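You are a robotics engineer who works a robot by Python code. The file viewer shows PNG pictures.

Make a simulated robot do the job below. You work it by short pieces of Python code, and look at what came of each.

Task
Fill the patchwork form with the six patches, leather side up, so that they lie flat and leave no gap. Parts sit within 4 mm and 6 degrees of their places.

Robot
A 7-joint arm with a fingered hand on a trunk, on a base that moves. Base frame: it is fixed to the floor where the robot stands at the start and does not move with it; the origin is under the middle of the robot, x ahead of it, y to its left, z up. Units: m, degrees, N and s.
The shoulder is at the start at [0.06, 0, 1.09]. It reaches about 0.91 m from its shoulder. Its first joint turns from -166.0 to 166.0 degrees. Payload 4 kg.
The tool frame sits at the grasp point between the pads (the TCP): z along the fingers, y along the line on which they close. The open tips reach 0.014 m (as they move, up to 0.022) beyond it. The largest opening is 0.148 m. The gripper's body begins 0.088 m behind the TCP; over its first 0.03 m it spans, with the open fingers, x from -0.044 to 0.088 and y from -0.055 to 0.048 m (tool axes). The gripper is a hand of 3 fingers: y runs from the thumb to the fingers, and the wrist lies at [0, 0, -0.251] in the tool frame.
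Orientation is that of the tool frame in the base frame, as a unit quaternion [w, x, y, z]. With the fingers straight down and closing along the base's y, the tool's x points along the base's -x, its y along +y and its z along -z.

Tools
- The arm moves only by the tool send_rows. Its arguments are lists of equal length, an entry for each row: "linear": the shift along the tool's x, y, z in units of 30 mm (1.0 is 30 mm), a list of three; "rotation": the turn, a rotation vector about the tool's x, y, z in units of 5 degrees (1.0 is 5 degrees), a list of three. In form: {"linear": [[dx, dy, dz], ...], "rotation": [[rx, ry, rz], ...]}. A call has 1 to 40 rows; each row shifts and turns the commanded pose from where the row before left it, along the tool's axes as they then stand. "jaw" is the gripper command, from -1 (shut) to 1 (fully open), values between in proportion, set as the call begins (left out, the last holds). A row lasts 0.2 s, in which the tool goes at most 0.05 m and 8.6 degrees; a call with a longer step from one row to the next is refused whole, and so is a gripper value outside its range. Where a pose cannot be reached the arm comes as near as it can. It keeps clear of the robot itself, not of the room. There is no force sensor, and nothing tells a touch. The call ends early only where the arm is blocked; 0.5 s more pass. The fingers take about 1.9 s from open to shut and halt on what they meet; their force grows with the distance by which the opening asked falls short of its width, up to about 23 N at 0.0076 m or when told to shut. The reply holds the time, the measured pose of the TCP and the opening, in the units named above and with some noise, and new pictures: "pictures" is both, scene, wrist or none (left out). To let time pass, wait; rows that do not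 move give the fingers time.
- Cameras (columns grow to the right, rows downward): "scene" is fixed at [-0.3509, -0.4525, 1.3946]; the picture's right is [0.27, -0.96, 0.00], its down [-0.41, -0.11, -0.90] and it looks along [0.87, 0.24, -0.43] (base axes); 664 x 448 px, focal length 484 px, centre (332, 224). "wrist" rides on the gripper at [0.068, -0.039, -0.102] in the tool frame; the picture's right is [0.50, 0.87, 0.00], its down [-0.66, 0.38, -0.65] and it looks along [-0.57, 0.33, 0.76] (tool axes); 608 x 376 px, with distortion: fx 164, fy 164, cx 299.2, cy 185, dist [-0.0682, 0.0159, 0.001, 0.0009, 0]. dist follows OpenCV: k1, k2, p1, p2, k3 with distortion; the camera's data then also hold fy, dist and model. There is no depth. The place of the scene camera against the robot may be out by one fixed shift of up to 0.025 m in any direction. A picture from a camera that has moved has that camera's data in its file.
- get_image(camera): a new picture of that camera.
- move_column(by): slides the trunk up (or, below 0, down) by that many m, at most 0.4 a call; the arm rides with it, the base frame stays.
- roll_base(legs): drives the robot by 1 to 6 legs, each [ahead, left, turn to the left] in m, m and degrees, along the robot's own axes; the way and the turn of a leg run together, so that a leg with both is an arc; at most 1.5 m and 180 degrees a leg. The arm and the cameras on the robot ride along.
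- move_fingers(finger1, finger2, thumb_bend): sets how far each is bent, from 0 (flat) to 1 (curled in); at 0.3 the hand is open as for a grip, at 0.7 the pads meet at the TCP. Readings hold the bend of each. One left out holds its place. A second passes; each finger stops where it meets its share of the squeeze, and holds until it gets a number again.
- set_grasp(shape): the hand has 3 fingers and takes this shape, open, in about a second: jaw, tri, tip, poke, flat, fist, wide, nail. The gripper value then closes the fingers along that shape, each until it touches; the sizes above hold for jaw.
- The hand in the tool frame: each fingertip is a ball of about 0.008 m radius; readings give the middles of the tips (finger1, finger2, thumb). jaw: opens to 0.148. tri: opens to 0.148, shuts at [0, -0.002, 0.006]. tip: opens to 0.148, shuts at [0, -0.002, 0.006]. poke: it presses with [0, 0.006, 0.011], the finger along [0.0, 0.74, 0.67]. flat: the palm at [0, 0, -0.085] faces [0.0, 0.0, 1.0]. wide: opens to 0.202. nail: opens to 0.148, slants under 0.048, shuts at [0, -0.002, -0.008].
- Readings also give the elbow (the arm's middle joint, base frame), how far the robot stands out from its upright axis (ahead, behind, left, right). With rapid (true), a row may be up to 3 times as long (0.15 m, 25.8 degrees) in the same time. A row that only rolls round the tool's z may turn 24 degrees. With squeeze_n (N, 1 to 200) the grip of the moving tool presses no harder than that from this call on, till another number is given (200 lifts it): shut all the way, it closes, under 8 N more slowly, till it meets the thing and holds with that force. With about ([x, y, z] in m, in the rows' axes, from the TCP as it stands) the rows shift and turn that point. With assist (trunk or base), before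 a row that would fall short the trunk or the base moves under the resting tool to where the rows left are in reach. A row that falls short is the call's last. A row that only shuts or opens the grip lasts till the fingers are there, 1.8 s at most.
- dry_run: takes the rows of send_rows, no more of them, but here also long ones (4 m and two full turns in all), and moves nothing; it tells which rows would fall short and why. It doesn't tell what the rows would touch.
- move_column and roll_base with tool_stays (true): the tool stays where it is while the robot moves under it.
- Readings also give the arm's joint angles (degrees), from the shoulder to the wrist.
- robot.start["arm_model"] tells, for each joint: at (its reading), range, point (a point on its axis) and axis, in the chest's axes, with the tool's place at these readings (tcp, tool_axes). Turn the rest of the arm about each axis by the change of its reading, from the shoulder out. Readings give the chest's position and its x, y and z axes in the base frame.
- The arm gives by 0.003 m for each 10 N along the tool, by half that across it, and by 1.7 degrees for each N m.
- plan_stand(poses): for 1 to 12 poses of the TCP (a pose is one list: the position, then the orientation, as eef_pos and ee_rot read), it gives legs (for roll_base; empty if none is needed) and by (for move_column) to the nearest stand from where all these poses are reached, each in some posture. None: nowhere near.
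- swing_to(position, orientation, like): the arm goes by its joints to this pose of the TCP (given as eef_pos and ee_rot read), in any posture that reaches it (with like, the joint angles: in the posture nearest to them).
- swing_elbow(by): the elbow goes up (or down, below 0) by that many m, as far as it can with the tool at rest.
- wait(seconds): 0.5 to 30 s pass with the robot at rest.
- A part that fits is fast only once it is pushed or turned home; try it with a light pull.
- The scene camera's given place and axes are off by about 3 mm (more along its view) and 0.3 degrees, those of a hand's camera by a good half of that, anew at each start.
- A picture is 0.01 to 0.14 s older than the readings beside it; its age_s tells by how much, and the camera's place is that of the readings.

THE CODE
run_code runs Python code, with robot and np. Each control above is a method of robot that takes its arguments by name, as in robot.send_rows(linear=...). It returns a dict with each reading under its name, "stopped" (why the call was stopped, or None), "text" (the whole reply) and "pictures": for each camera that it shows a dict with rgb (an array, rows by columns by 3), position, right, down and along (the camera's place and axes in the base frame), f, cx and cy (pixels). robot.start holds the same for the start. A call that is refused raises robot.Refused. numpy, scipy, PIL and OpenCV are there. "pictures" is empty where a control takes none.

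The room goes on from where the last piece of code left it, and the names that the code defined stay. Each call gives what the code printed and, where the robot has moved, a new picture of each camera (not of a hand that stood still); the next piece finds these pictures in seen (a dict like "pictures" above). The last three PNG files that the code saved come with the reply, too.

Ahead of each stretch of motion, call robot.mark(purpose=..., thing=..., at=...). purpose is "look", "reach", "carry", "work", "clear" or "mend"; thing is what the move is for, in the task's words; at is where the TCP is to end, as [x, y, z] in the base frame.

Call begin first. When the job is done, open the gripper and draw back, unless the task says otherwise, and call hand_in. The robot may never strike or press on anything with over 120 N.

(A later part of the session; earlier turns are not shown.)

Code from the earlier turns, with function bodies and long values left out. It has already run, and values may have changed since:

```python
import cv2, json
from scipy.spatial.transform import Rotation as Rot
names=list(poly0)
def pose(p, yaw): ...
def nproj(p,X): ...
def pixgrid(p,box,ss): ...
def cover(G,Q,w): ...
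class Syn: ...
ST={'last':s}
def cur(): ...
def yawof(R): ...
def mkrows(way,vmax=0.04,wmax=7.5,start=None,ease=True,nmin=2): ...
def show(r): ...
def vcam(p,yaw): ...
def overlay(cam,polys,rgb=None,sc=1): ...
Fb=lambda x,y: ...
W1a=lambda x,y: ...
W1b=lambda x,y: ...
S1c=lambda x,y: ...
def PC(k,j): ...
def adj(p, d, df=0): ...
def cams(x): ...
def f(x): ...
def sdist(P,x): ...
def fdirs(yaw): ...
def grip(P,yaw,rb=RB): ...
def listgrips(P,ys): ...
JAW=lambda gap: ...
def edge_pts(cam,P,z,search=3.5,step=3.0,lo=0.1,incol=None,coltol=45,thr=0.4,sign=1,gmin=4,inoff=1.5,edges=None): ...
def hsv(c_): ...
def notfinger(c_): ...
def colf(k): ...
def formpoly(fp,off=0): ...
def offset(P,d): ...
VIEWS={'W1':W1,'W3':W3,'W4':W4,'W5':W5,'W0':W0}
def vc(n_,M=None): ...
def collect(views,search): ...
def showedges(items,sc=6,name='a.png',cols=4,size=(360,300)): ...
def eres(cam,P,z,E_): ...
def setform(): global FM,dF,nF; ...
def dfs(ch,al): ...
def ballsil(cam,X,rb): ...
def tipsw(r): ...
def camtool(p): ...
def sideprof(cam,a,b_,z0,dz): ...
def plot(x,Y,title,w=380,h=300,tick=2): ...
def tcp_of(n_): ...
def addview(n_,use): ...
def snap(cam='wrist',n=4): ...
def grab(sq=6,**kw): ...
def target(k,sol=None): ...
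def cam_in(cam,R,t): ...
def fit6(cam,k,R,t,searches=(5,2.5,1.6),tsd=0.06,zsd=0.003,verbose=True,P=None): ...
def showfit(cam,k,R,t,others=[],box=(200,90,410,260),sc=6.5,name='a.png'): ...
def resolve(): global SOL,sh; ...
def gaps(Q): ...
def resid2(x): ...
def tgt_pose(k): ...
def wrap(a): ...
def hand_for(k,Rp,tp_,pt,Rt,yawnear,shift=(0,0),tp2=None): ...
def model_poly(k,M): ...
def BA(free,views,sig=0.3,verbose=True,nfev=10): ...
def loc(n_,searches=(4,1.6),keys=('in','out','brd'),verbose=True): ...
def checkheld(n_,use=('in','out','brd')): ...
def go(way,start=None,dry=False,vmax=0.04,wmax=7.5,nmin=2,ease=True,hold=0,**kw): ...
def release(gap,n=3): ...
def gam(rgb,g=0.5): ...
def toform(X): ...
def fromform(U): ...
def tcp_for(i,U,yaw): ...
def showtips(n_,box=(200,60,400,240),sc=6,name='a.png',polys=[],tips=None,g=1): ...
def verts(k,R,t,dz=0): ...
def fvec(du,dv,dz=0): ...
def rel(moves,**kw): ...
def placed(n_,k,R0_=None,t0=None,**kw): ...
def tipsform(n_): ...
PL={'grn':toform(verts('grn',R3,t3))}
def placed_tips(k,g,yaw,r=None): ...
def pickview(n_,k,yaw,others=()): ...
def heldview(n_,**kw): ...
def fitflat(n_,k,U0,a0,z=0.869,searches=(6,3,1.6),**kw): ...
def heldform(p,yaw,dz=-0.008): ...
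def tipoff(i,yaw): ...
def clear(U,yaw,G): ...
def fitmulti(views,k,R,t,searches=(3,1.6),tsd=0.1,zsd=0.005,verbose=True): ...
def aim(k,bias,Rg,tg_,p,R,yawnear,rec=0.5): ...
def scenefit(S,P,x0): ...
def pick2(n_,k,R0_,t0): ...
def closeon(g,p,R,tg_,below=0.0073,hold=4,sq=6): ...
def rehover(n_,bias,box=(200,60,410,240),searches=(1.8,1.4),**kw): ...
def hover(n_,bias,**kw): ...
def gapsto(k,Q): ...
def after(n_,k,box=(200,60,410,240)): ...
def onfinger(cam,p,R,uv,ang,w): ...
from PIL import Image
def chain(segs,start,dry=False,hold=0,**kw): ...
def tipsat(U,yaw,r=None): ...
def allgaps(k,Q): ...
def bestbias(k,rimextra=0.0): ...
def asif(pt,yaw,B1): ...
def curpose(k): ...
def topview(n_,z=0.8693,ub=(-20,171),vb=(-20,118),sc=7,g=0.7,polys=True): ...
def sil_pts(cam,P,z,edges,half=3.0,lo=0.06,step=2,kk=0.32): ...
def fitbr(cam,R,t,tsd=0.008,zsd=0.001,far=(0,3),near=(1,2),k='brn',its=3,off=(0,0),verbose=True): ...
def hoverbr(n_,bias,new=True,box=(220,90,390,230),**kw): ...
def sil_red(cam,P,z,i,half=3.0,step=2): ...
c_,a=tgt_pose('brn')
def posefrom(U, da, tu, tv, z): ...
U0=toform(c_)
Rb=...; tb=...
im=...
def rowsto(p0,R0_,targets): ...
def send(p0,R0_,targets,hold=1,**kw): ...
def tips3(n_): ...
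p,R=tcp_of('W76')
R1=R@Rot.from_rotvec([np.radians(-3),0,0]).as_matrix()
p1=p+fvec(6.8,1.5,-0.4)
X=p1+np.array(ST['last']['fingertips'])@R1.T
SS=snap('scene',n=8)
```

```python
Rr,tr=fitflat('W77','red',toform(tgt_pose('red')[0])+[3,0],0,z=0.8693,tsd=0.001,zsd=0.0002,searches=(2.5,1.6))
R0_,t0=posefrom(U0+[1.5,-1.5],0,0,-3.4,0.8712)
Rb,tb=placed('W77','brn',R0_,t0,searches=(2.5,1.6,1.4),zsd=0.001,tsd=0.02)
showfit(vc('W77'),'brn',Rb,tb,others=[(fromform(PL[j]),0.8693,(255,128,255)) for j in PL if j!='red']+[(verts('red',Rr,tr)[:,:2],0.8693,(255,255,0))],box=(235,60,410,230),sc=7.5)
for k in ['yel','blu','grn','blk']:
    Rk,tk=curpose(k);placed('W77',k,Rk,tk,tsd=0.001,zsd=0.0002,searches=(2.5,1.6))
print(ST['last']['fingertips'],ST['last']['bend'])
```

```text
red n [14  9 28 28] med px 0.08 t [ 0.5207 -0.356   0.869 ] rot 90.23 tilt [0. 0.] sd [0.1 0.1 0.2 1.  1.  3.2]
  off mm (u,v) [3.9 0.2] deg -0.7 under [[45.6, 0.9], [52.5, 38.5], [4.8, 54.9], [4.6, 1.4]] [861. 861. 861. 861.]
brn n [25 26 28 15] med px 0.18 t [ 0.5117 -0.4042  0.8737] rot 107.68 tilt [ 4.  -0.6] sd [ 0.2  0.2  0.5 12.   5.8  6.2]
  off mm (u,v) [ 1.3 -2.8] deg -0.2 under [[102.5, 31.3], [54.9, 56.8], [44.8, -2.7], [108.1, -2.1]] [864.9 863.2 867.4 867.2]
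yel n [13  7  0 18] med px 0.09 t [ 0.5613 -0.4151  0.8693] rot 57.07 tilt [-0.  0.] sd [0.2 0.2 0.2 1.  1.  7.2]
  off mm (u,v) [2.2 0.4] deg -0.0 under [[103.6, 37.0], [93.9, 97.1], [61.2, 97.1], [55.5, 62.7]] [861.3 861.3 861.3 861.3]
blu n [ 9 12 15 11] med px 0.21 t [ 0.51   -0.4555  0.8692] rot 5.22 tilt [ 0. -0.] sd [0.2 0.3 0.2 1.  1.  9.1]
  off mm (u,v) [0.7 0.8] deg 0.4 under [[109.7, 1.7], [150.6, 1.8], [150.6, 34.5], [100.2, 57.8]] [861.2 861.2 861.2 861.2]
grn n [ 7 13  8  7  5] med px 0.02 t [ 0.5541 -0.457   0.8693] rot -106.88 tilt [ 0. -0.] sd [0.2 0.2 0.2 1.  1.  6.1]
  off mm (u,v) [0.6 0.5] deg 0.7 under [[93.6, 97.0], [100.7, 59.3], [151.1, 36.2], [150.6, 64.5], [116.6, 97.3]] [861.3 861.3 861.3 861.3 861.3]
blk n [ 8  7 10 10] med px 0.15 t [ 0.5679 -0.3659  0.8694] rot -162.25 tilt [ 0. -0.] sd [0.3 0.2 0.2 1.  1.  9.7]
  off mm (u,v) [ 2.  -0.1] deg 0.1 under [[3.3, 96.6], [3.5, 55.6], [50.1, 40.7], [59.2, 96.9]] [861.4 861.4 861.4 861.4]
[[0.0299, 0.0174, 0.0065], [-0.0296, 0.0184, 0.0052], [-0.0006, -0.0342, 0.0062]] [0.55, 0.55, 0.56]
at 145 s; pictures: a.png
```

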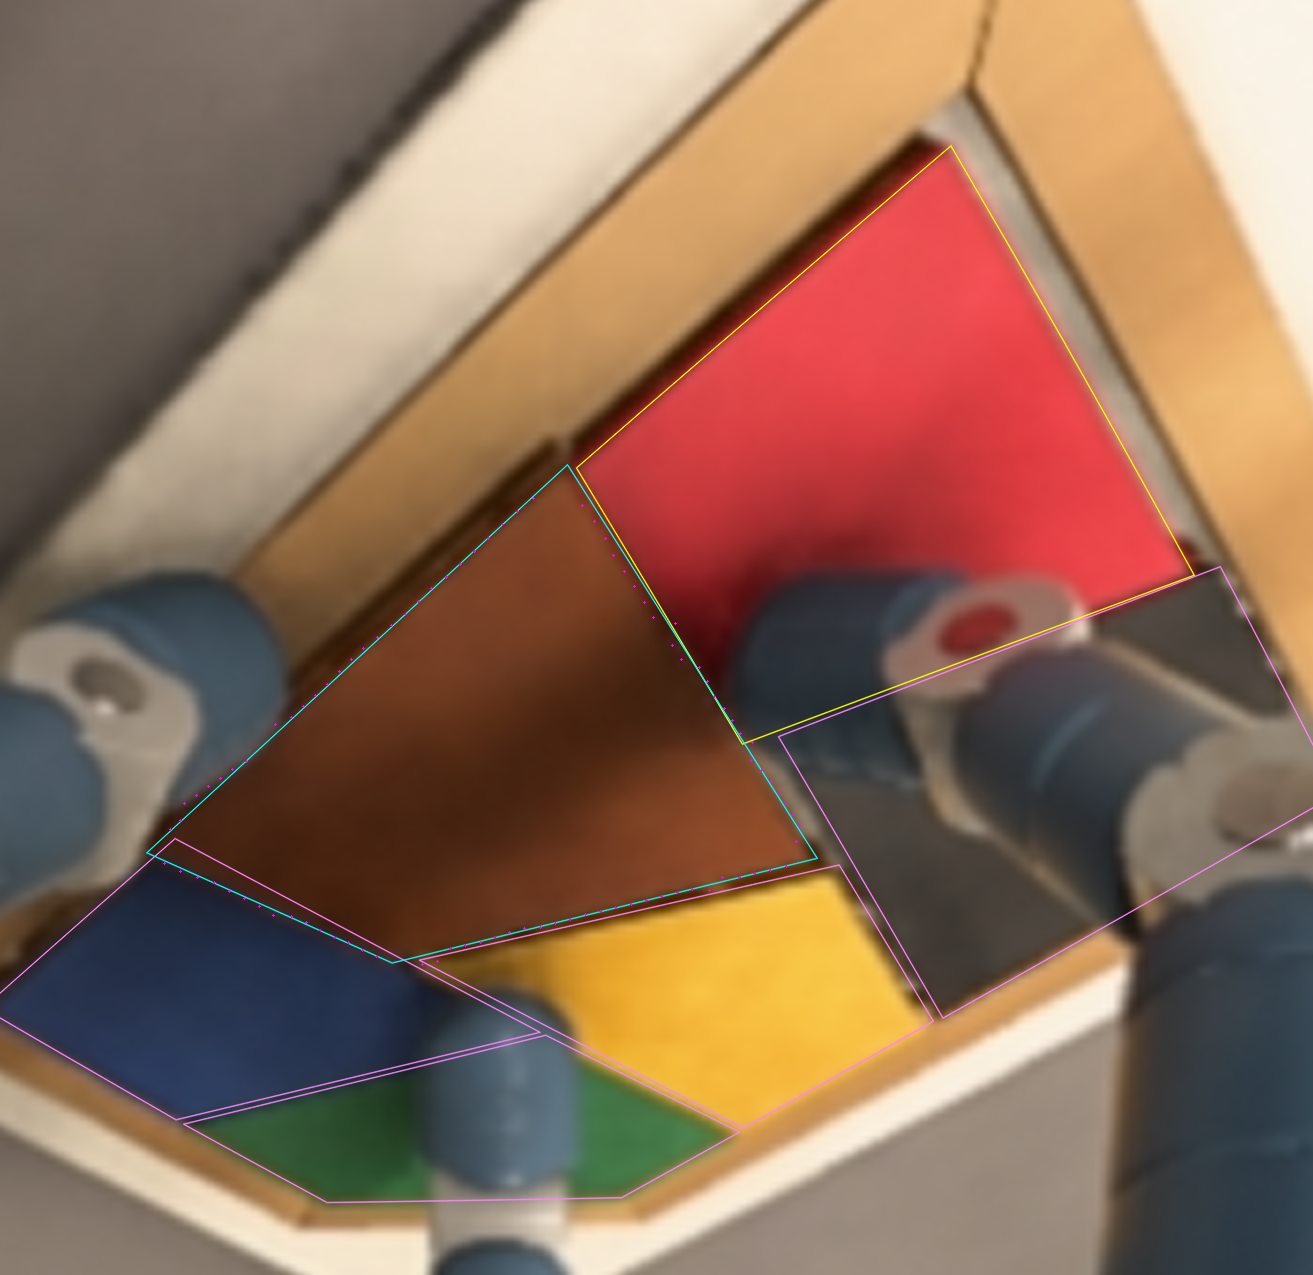

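```python
p,R=tcp_of('W77');p1=p+fvec(-3.9,0,-0.2)
robot.mark(purpose='mend',thing='red patch',at=p1.round(4).tolist())
send(p,R,[(p1,R,2)],hold=1)
addview('W78',['in','out','brd']);loc('W78');print(tips3('W78'))
Rr,tr=fitflat('W78','red',toform(tgt_pose('red')[0])+[1.5,0],0,z=0.8693,tsd=0.001,zsd=0.0002,searches=(4,2.5,1.6))
Rb,tb=placed('W78','brn',R0_,t0,searches=(2.5,1.6,1.4),zsd=0.0005,tsd=0.02)
Image.fromarray(topview('W78',polys=False)).save('b.png')
```

```text
t 146.0 stopped None pos [ 0.5139 -0.4015  0.8853] yaw 10.72 tilt [2.83 0.18] gap 0.0526 bend [0.56, 0.55, 0.56] 
  q [-2.5, 28.0, -28.5, 136.2, 43.1, 22.0, -85.7] elbow [0.4224, -0.2697, 1.4242] base [0.1848, -0.2094, -11.7] chest [0.1833, -0.2103, 1.1405]
W78 dv [-0.6  0.7 -0.2  2.7  1.   0.5] cost 12.6 n 225 tcp [ 0.5133 -0.4026  0.8853] yaw 10.62
[[ 40.2  30.8 879.9]
 [ 96.5  48.3 881.3]
 [ 83.3  -9.6 877.4]]
red n [15  9 28 28] med px 0.08 t [ 0.5208 -0.3544  0.8692] rot 90.02 tilt [0. 0.] sd [0.1 0.1 0.2 1.  1.  3.1]
  off mm (u,v) [2.3 0.2] deg -0.9 under [[43.9, 0.8], [50.9, 38.4], [3.3, 55.0], [2.9, 1.4]] [861.2 861.2 861.2 861.2]
brn n [24 26 26 15] med px 0.19 t [ 0.5124 -0.4061  0.8715] rot 107.67 tilt [ 3.2 -0.2] sd [0.2 0.2 0.4 8.  5.7 4.7]
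  off mm (u,v) [ 3.1 -1.8] deg -0.2 under [[104.4, 32.4], [56.8, 58.0], [46.7, -1.6], [109.9, -1.0]] [863.  861.4 864.7 864.9]
at 146 s; pictures: scene, wrist, b.png
```

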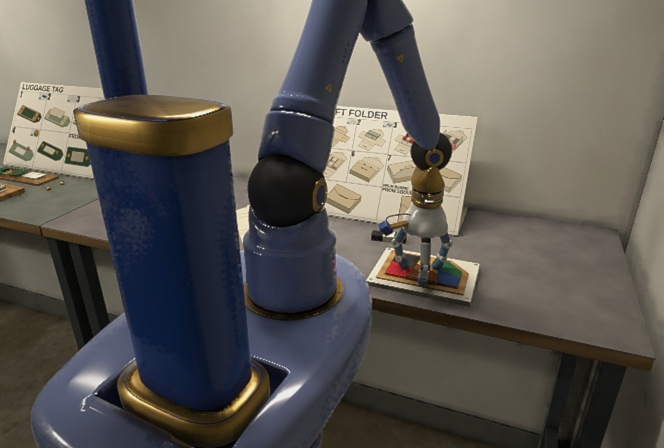

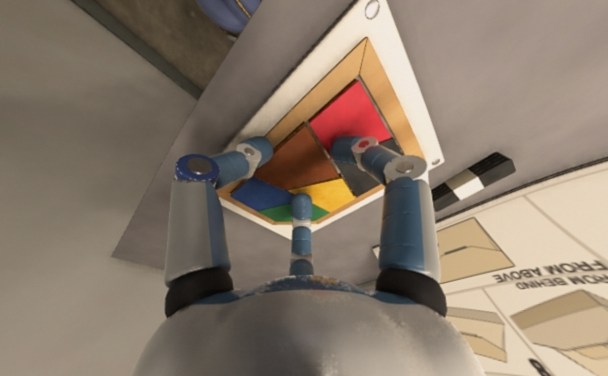

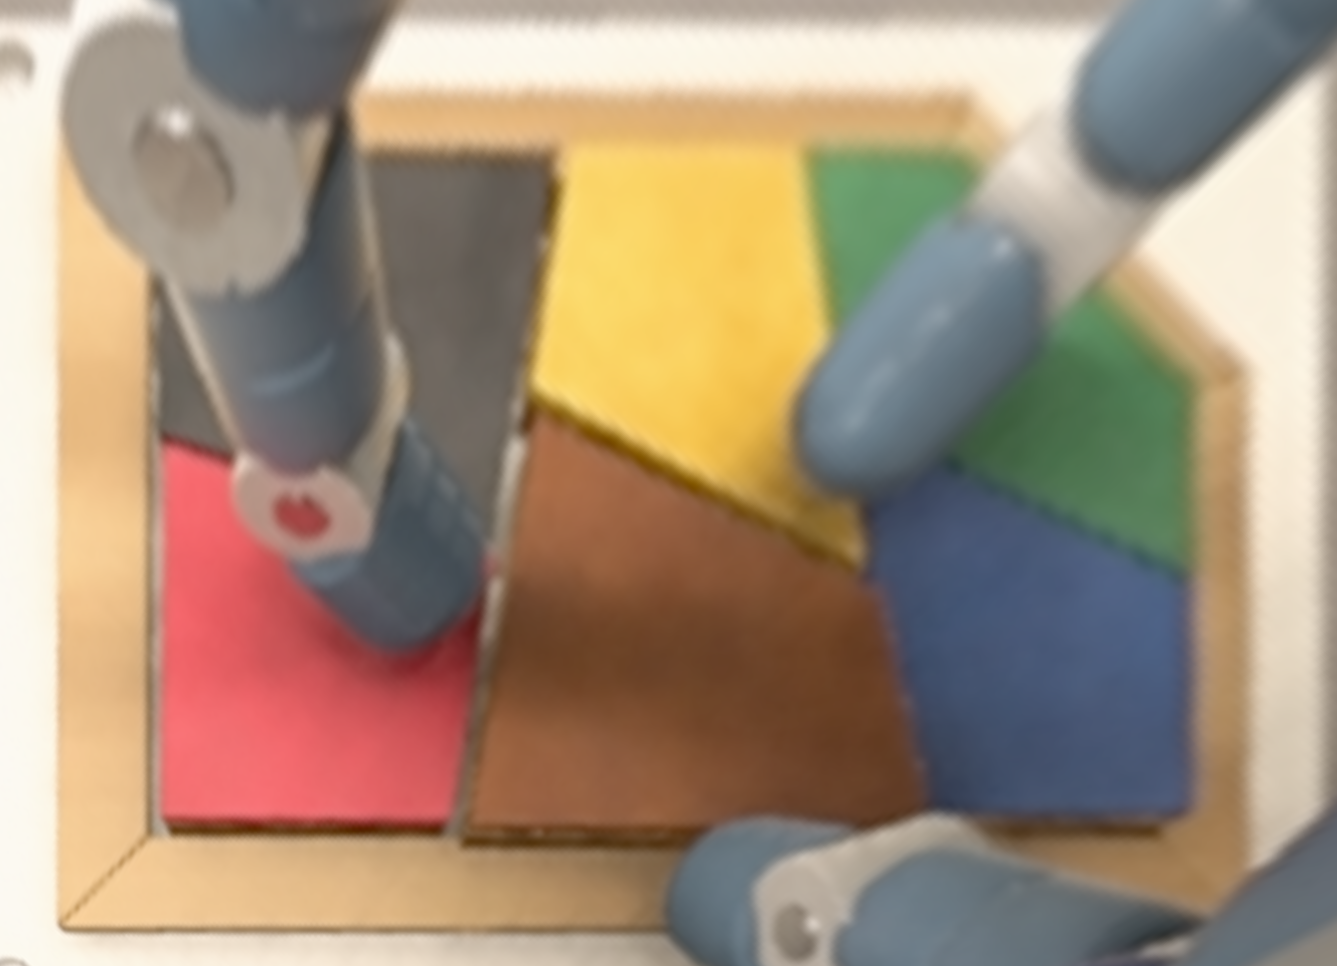

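```python
p,R=tcp_of('W78');p1=p+fvec(-2.2,0,0)
th=np.array([0,-0.034,0.006]);R2=R@Rot.from_rotvec([np.radians(-2.5),0,0]).as_matrix();p2=p1+R@th-R2@th
X=p2+np.array(ST['last']['fingertips'])@R2.T;print(np.c_[toform(X),X[:,2]*1000].round(1))
send(p,R,[(p1,R,1),(p1,R,1),(p2,R2,1)],hold=1)
addview('W79',['in','out','brd']);loc('W79');print(tips3('W79'))
Rr,tr=fitflat('W79','red',toform(tgt_pose('red')[0])+[0.5,0],0,z=0.8693,tsd=0.001,zsd=0.0002,searches=(4,2.5,1.6))
Rb,tb=placed('W79','brn',Rb,tb,searches=(2.5,1.6,1.4),zsd=0.0005,tsd=0.02)
Image.fromarray(topview('W79',polys=False)).save('b.png')
```

```text
[[ 38.1  30.6 882.1]
 [ 94.4  48.1 883.5]
 [ 81.1  -9.6 877.4]]
t 147.3 stopped None pos [ 0.5141 -0.3983  0.8869] yaw 10.73 tilt [5.36 0.91] gap 0.0545 bend [0.55, 0.55, 0.55] 
  q [2.0, 26.5, -24.6, 137.7, 46.8, 20.1, -90.6] elbow [0.4125, -0.276, 1.4283] base [0.1848, -0.2094, -11.7] chest [0.1833, -0.2103, 1.1405]
W79 dv [1.  0.4 0.5 3.4 0.4 1.9] cost 17.6 n 228 tcp [ 0.5142 -0.4003  0.8864] yaw 10.70
[[ 36.7  32.6 881.6]
 [ 93.3  51.5 882.1]
 [ 81.2 -10.3 876.9]]
red n [18  6 27 28] med px 0.08 t [ 0.5219 -0.352   0.8694] rot 90.11 tilt [ 0. -0.] sd [0.1 0.1 0.2 1.  1.  3.2]
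  off mm (u,v) [-0.1  1. ] deg -0.8 under [[41.4, 1.7], [48.4, 39.3], [0.8, 55.8], [0.5, 2.2]] [861.4 861.4 861.4 861.4]
brn n [24 22 30 14] med px 0.10 t [ 0.5128 -0.4061  0.8719] rot 107.64 tilt [ 4.1 -0.8] sd [0.2 0.2 0.4 7.4 5.  3.8]
  off mm (u,v) [ 3.1 -1.5] deg -0.2 under [[104.2, 32.6], [56.7, 58.2], [46.6, -1.3], [109.8, -0.8]] [862.9 861.4 865.8 865.3]
at 147 s; pictures: scene, wrist, b.png
```

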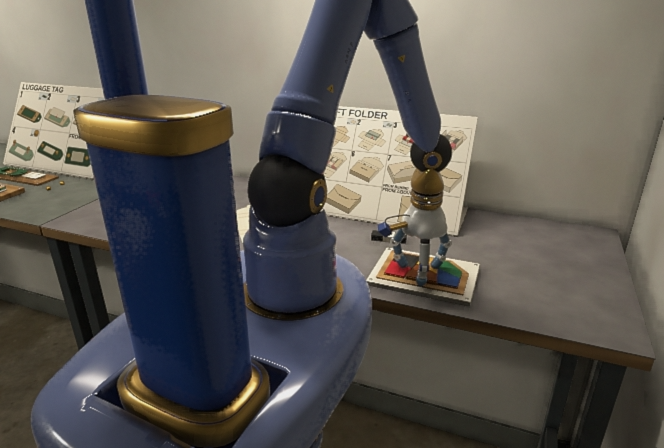

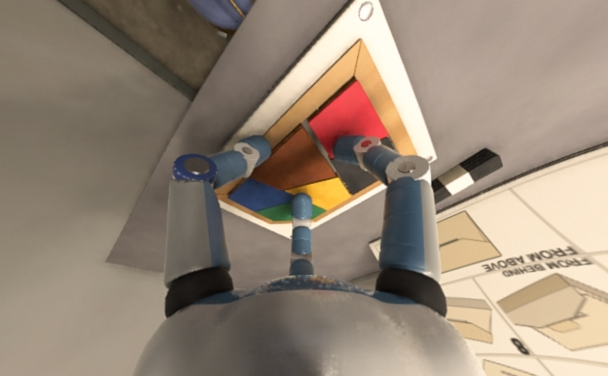

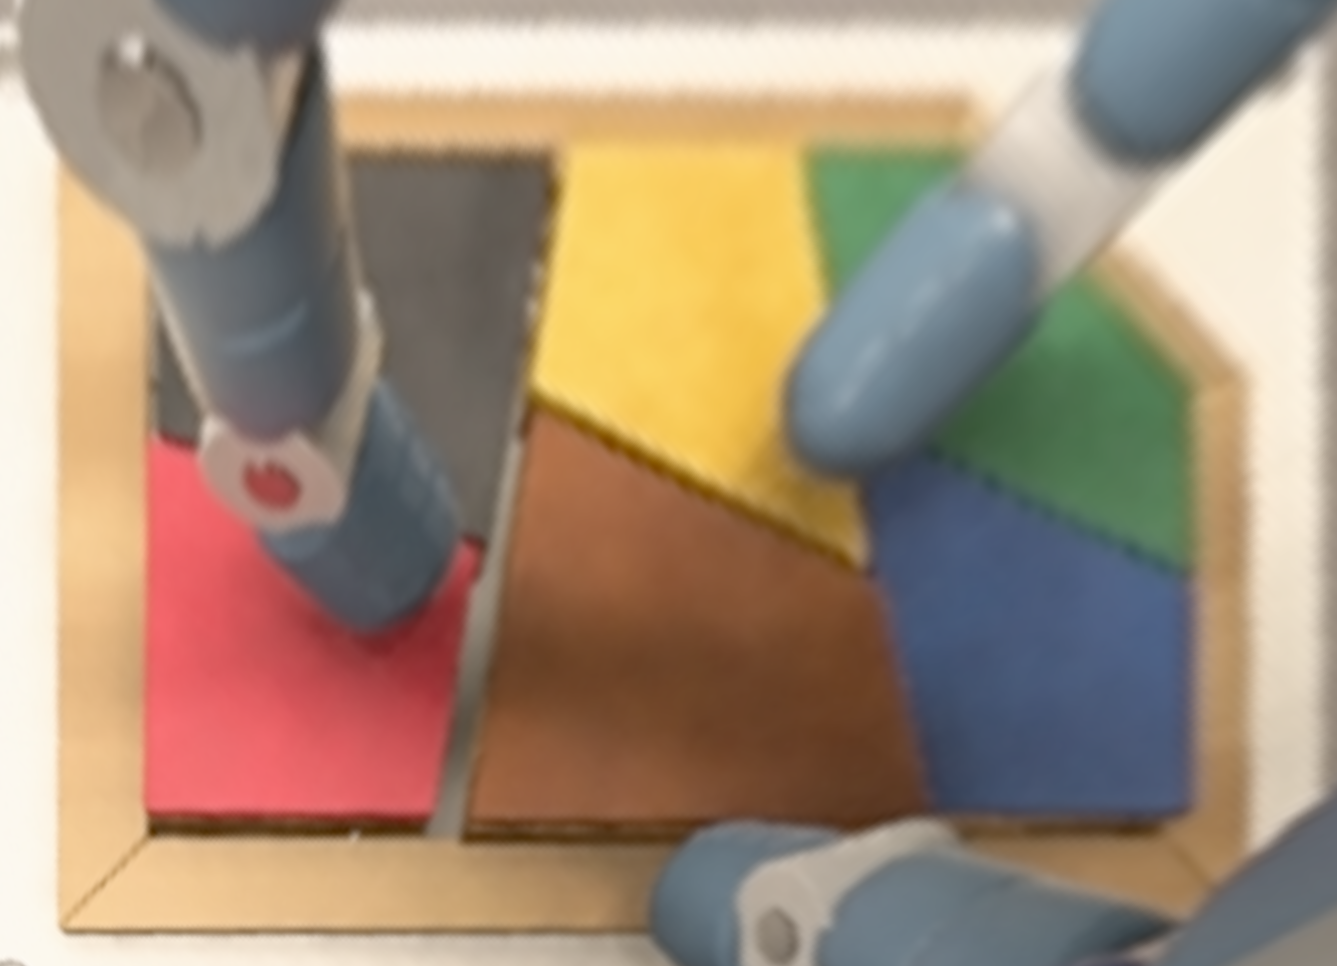

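```python
p,R=tcp_of('W79');R2=R@Rot.from_rotvec([np.radians(-2),0,0]).as_matrix();p2=p+R@th-R2@th
pa=p2+fvec(16.5,0,0);pb=pa+fvec(-5.0,4.6,0)
for q in (pa,pb):
    X=q+np.array(ST['last']['fingertips'])@R2.T;print(np.c_[toform(X),X[:,2]*1000].round(1).tolist())
robot.mark(purpose='mend',thing='brown patch',at=pb.round(4).tolist())
send(p,R,[(p2+fvec(5,-0.5,0),R2,1),(pa+fvec(0,-0.3,0),R2,2),(pb,R2,3)],hold=1)
addview('W80',['in','out','brd']);loc('W80');print(tips3('W80'))
Rb2,tb2=placed('W80','brn',*posefrom(U0+[1.5,0],0,0,-1,0.870),searches=(3,1.6,1.4),zsd=0.001,tsd=0.03)
Image.fromarray(topview('W80',polys=False)).save('b.png')
SS=snap('scene',n=8);Image.fromarray(gam(SS['rgb'],0.7).clip(0,255).astype(np.uint8)[225:310,365:485]).resize((1440,1020),Image.BICUBIC).save('c.png')
```

```text
[[53.3, 32.4, 883.4], [109.9, 51.3, 884.0], [97.7, -10.2, 876.9]]
[[48.3, 37.0, 883.4], [104.9, 55.9, 884.0], [92.7, -5.6, 876.9]]
t 148.8 stopped None pos [ 0.5157 -0.411   0.8866] yaw 10.85 tilt [7.39 0.86] gap 0.0545 bend [0.55, 0.55, 0.55] 
  q [7.6, 26.1, -21.5, 137.4, 49.6, 19.2, -96.1] elbow [0.4075, -0.2932, 1.427] base [0.1848, -0.2094, -11.7] chest [0.1835, -0.2102, 1.1405]
W80 dv [-0.7  0.9 -0.4  2.6  0.1  1.8] cost 19.0 n 225 tcp [ 0.5154 -0.4127  0.8872] yaw 10.73
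[[ 47.6  34.4 883.7]
 [106.9  52.5 884.5]
 [ 93.3  -7.4 876.6]]
brn n [25 18 24 15] med px 0.10 t [ 0.5144 -0.4058  0.8716] rot 107.12 tilt [0.9 0.7] sd [ 0.3  0.2  0.6 14.3  7.8  7.8]
  off mm (u,v) [2.6 0. ] deg -0.7 under [[104.0, 34.3], [56.7, 60.4], [46.0, 0.9], [109.3, 0.8]] [863.9 862.8 863.6 864.5]
at 149 s; pictures: scene, wrist, b.png, c.png
```

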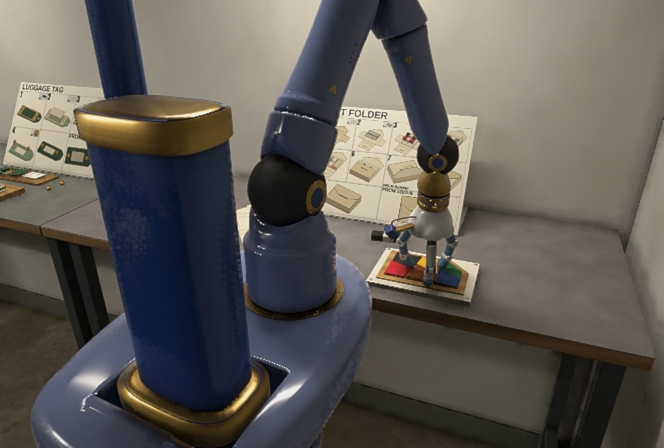

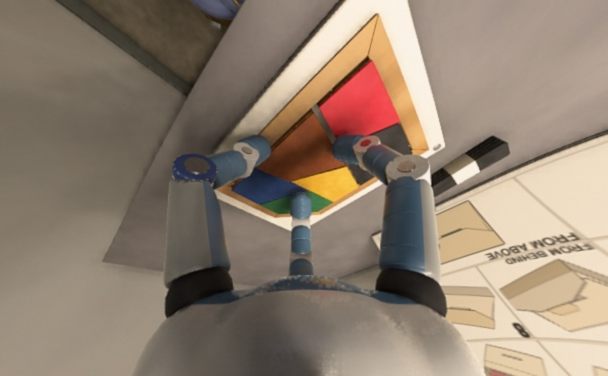

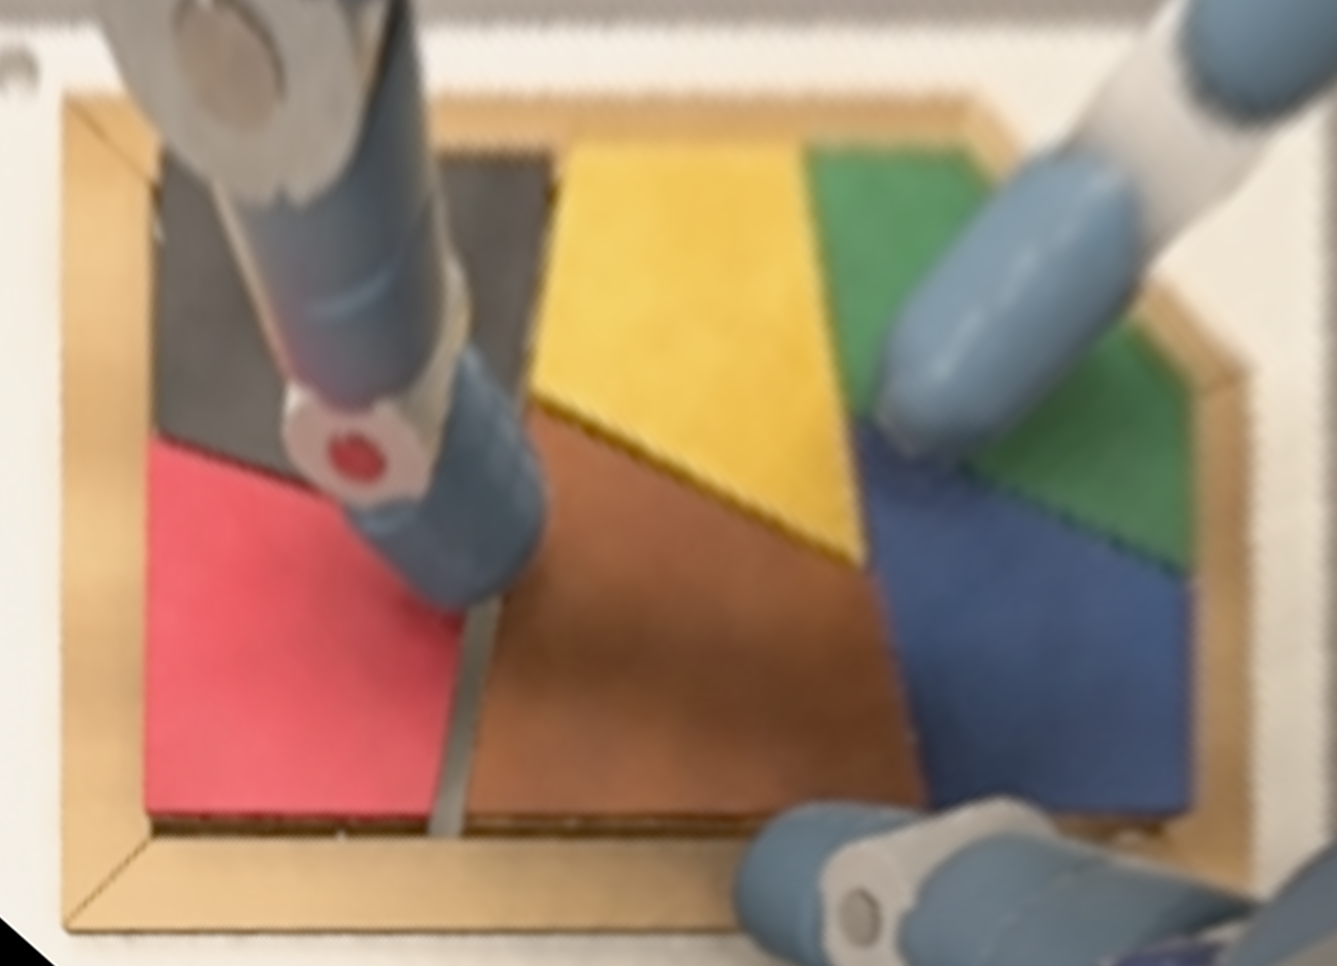

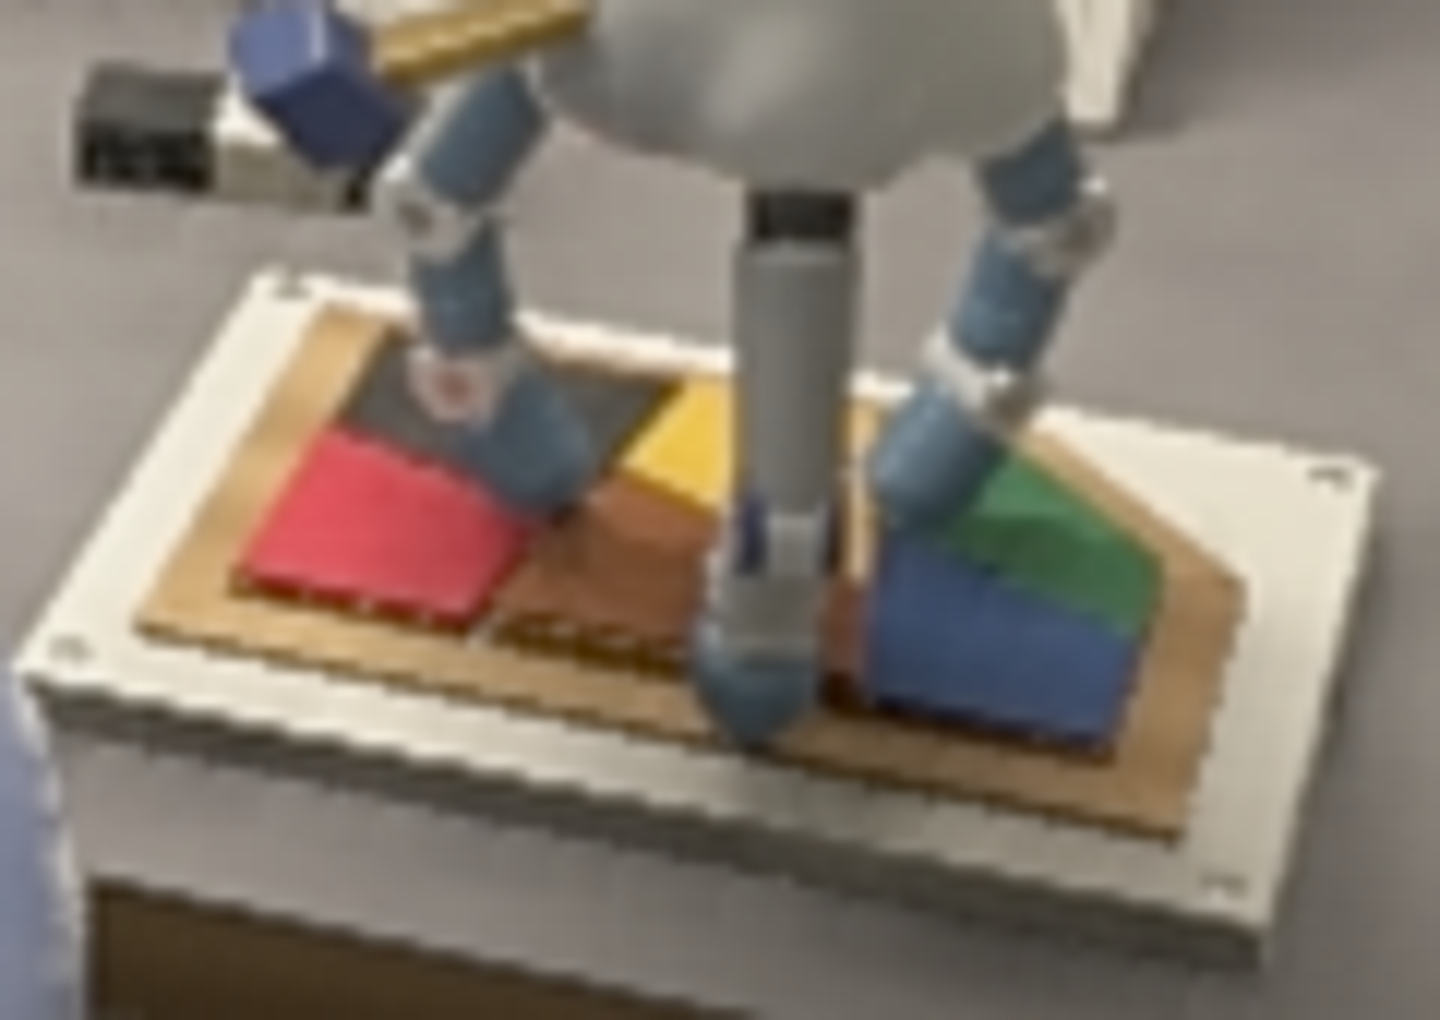

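```python
p,R=tcp_of('W80');pb=p+fvec(-3.0,1.8,0)
send(p,R,[(pb,R,3)],hold=1)
addview('W81',['in','out','brd']);loc('W81');print(tips3('W81'))
Rb2,tb2=placed('W81','brn',*posefrom(U0+[1.5,0.5],0,0,-1,0.870),searches=(3,1.6,1.4),zsd=0.001,tsd=0.03)
Image.fromarray(topview('W81',polys=False)).save('b.png')
SS=snap('scene',n=8);Image.fromarray(gam(SS['rgb'],0.7).clip(0,255).astype(np.uint8)[225:310,365:485]).resize((1440,1020),Image.BICUBIC).save('c.png')
```

```text
t 149.8 stopped None pos [ 0.5178 -0.4073  0.8882] yaw 10.85 tilt [7.39 0.86] gap 0.0545 bend [0.55, 0.55, 0.55] 
  q [6.7, 26.0, -21.5, 137.4, 49.5, 19.1, -95.1] elbow [0.4089, -0.2929, 1.4294] base [0.1848, -0.2094, -11.7] chest [0.1835, -0.2102, 1.1405]
W81 dv [-1.3  0.3  0.6  2.2 -0.3  1.3] cost 19.7 n 229 tcp [ 0.5178 -0.4093  0.8873] yaw 10.66
[[ 43.9  36.5 883.8]
 [103.2  54.5 884.6]
 [ 89.6  -5.4 876.7]]
brn n [25 25 20 13] med px 0.18 t [ 0.5151 -0.4052  0.8702] rot 107.59 tilt [-1.9  0.3] sd [ 0.3  0.2  0.6 12.4  7.6  4.9]
  off mm (u,v) [2.  0.7] deg -0.2 under [[103.3, 35.6], [55.7, 61.3], [45.5, 1.7], [108.8, 2.1]] [862.6 863.4 861.4 861.5]
at 150 s; pictures: scene, wrist, b.png, c.png
```

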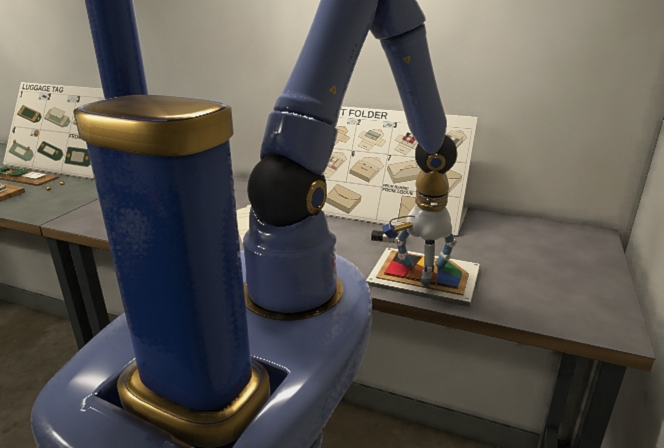

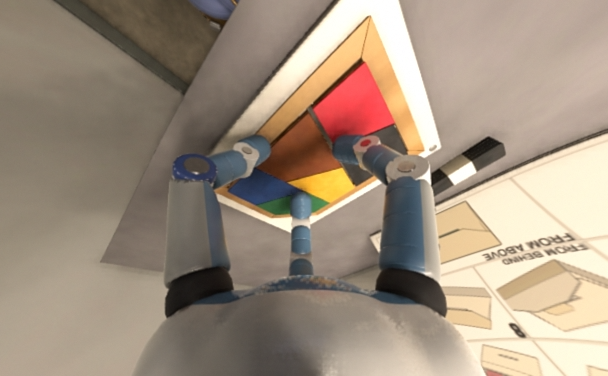

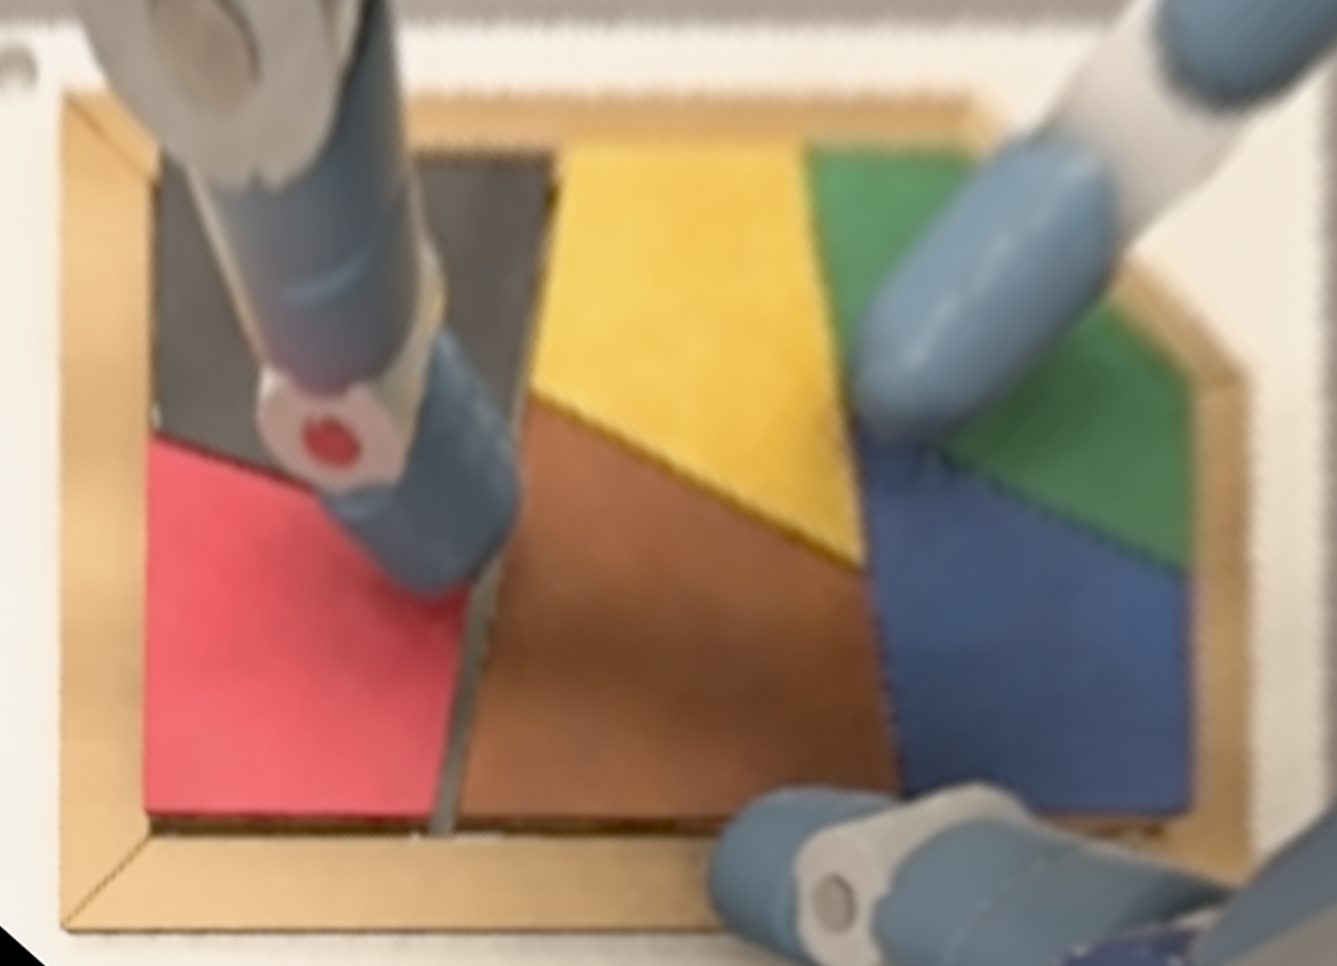

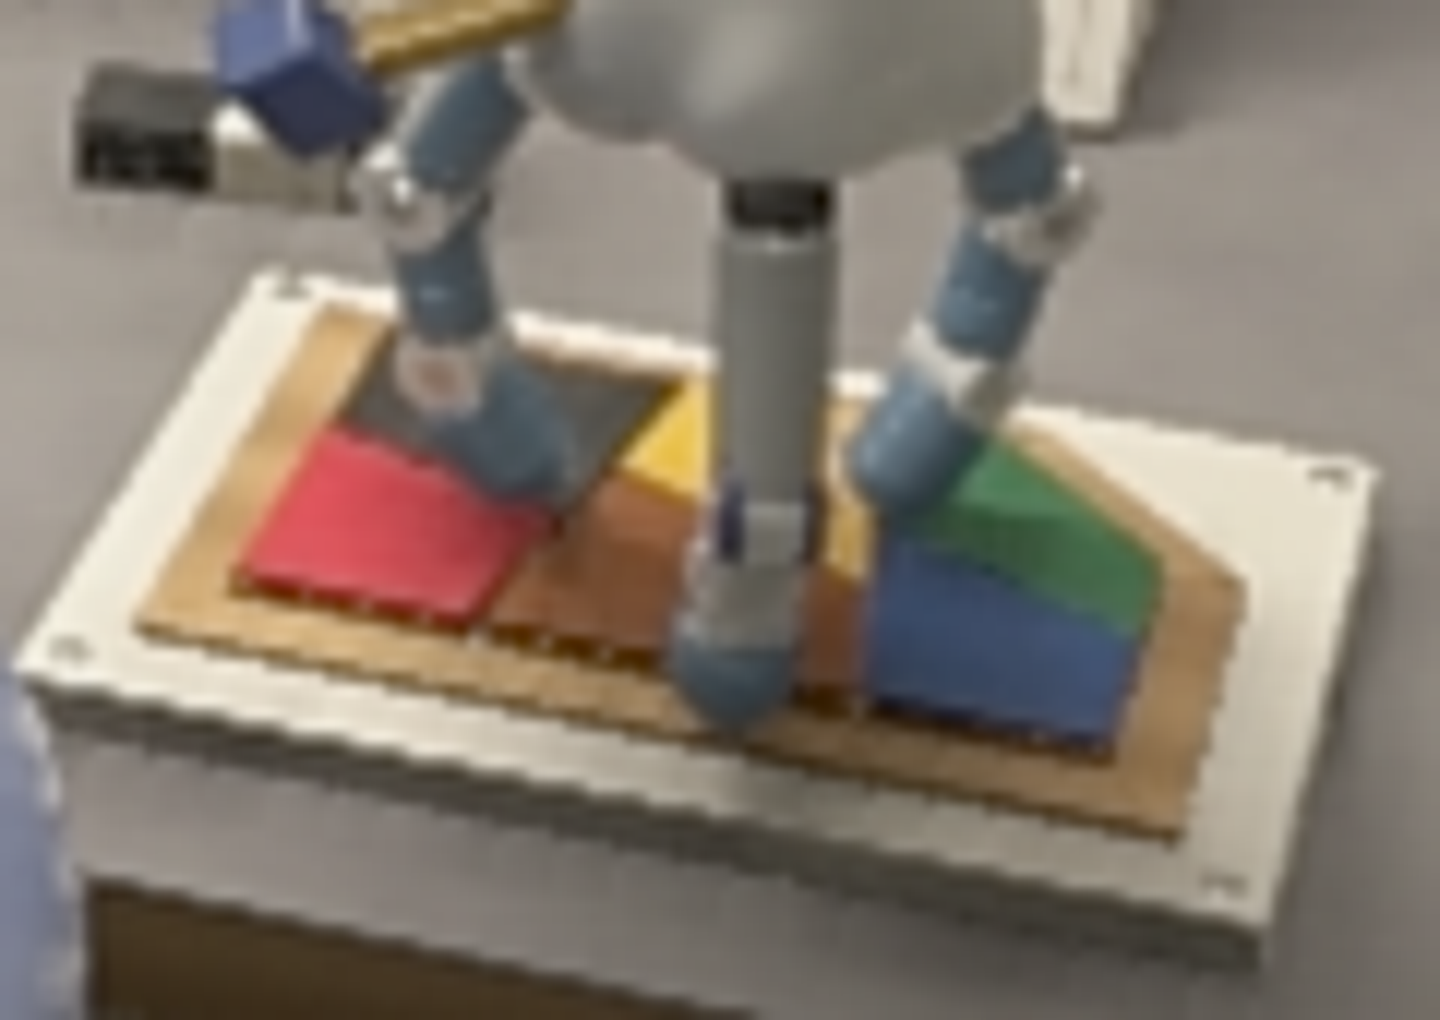

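```python
p,R=tcp_of('W81');pv,Rv=pose(p,10.7)
robot.mark(purpose='clear',thing='patchwork form',at=[0.53,-0.40,1.0])
send(p,R,[(p+fvec(0,-2.5,1),R,1),(p+fvec(0,-3,16),Rot.from_rotvec(0.5*Rot.from_matrix(Rv@R.T).as_rotvec()).as_matrix()@R,2)],hold=0,squeeze_n=6)
pm=p+fvec(0,-3,16);Rm=Rot.from_rotvec(0.5*Rot.from_matrix(Rv@R.T).as_rotvec()).as_matrix()@R
pe=np.r_[fromform(np.array([92.,62.])),0.925]
send(pm,Rm,[(pe,Rv,3)],hold=4,jaw=1)
ST['cmd']=(pe,Rv);ST['yaw']=10.7
addview('W82',['in','out','brd']);loc('W82')
PL['brn']=toform(verts('brn',Rb2,tb2));PL['red']=toform(verts('red',Rr,tr))
FIN={}
for k in names:
    Rk,tk=curpose(k);FIN[k]=placed('W82',k,Rk,tk,tsd=0.001,zsd=0.0002,searches=(2.5,1.6))
Image.fromarray(topview('W82',polys=False)).save('b.png')
SS=snap('scene',n=8);Image.fromarray(gam(SS['rgb'],0.7).clip(0,255).astype(np.uint8)[225:310,365:485]).resize((1440,1020),Image.BICUBIC).save('c.png')
```

```text
t 150.9 stopped None pos [ 0.5154 -0.408   0.9027] yaw 10.65 tilt [4.02 0.54] gap 0.0545 bend [0.55, 0.55, 0.55] 
  q [-2.8, 25.2, -30.4, 135.6, 39.2, 24.5, -83.3] elbow [0.4094, -0.2656, 1.4305] base [0.1848, -0.2094, -11.7] chest [0.1835, -0.2104, 1.1405]
t 152.3 stopped None pos [ 0.5518 -0.4274  0.926 ] yaw 10.55 tilt [ 0.25 -0.06] gap 0.147 bend [0.29, 0.3, 0.31] 
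  q [-9.8, 28.7, -37.0, 124.8, 30.2, 35.2, -71.2] elbow [0.4305, -0.2492, 1.4224] base [0.1848, -0.2094, -11.7] chest [0.1834, -0.2102, 1.1405]
W82 dv [ 0.2  0.7  0.8  0.9 -0.1 -0.4] cost 43.5 n 285 tcp [ 0.5512 -0.428   0.9255] yaw 10.63
yel n [22 11 11 22] med px 0.02 t [ 0.5613 -0.415   0.8692] rot 57.17 tilt [ 0. -0.] sd [0.1 0.1 0.2 1.  1.  4.3]
  off mm (u,v) [2.1 0.4] deg 0.1 under [[103.5, 37.1], [93.8, 97.1], [61.0, 97.1], [55.4, 62.7]] [861.2 861.2 861.2 861.2]
grn n [13 19 10 16  6] med px 0.11 t [ 0.5545 -0.4567  0.8693] rot -107.30 tilt [-0.  0.] sd [0.1 0.2 0.2 1.  1.  4.3]
  off mm (u,v) [0.2 0.9] deg 0.2 under [[93.4, 97.5], [100.2, 59.9], [150.5, 36.4], [150.2, 64.6], [116.5, 97.7]] [861.3 861.3 861.3 861.3 861.3]
blu n [13 13 19 25] med px 0.11 t [ 0.5104 -0.4555  0.8692] rot 5.38 tilt [ 0. -0.] sd [0.1 0.1 0.2 1.  1.  4.6]
  off mm (u,v) [0.7 1.1] deg 0.6 under [[109.7, 2.0], [150.6, 2.2], [150.5, 34.9], [100.1, 58.0]] [861.2 861.2 861.2 861.2]
red n [22 27 27 25] med px 0.09 t [ 0.522  -0.3518  0.8691] rot 90.54 tilt [0. 0.] sd [0.1 0.1 0.2 1.  1.  4.1]
  off mm (u,v) [-0.4  1.1] deg -0.4 under [[41.4, 1.9], [48.1, 39.5], [0.4, 55.7], [0.4, 2.1]] [861.1 861.1 861.1 861.1]
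blk n [15 26 19 26] med px 0.12 t [ 0.5683 -0.3655  0.8691] rot -162.80 tilt [ 0. -0.] sd [0.1 0.1 0.2 1.  1.  4.6]
  off mm (u,v) [1.6 0.2] deg -0.4 under [[3.1, 97.2], [2.9, 56.2], [49.4, 40.8], [59.0, 96.9]] [861.1 861.1 861.1 861.1]
brn n [23 30 30 15] med px 0.24 t [ 0.5153 -0.4055  0.8692] rot 107.07 tilt [-0. -0.] sd [0.1 0.1 0.2 1.  1.  3.8]
  off mm (u,v) [2.3 0.9] deg -0.8 under [[103.6, 35.3], [56.3, 61.4], [45.5, 1.9], [108.8, 1.8]] [861.2 861.3 861.2 861.2]
at 152 s; pictures: scene, wrist, b.png, c.png
```

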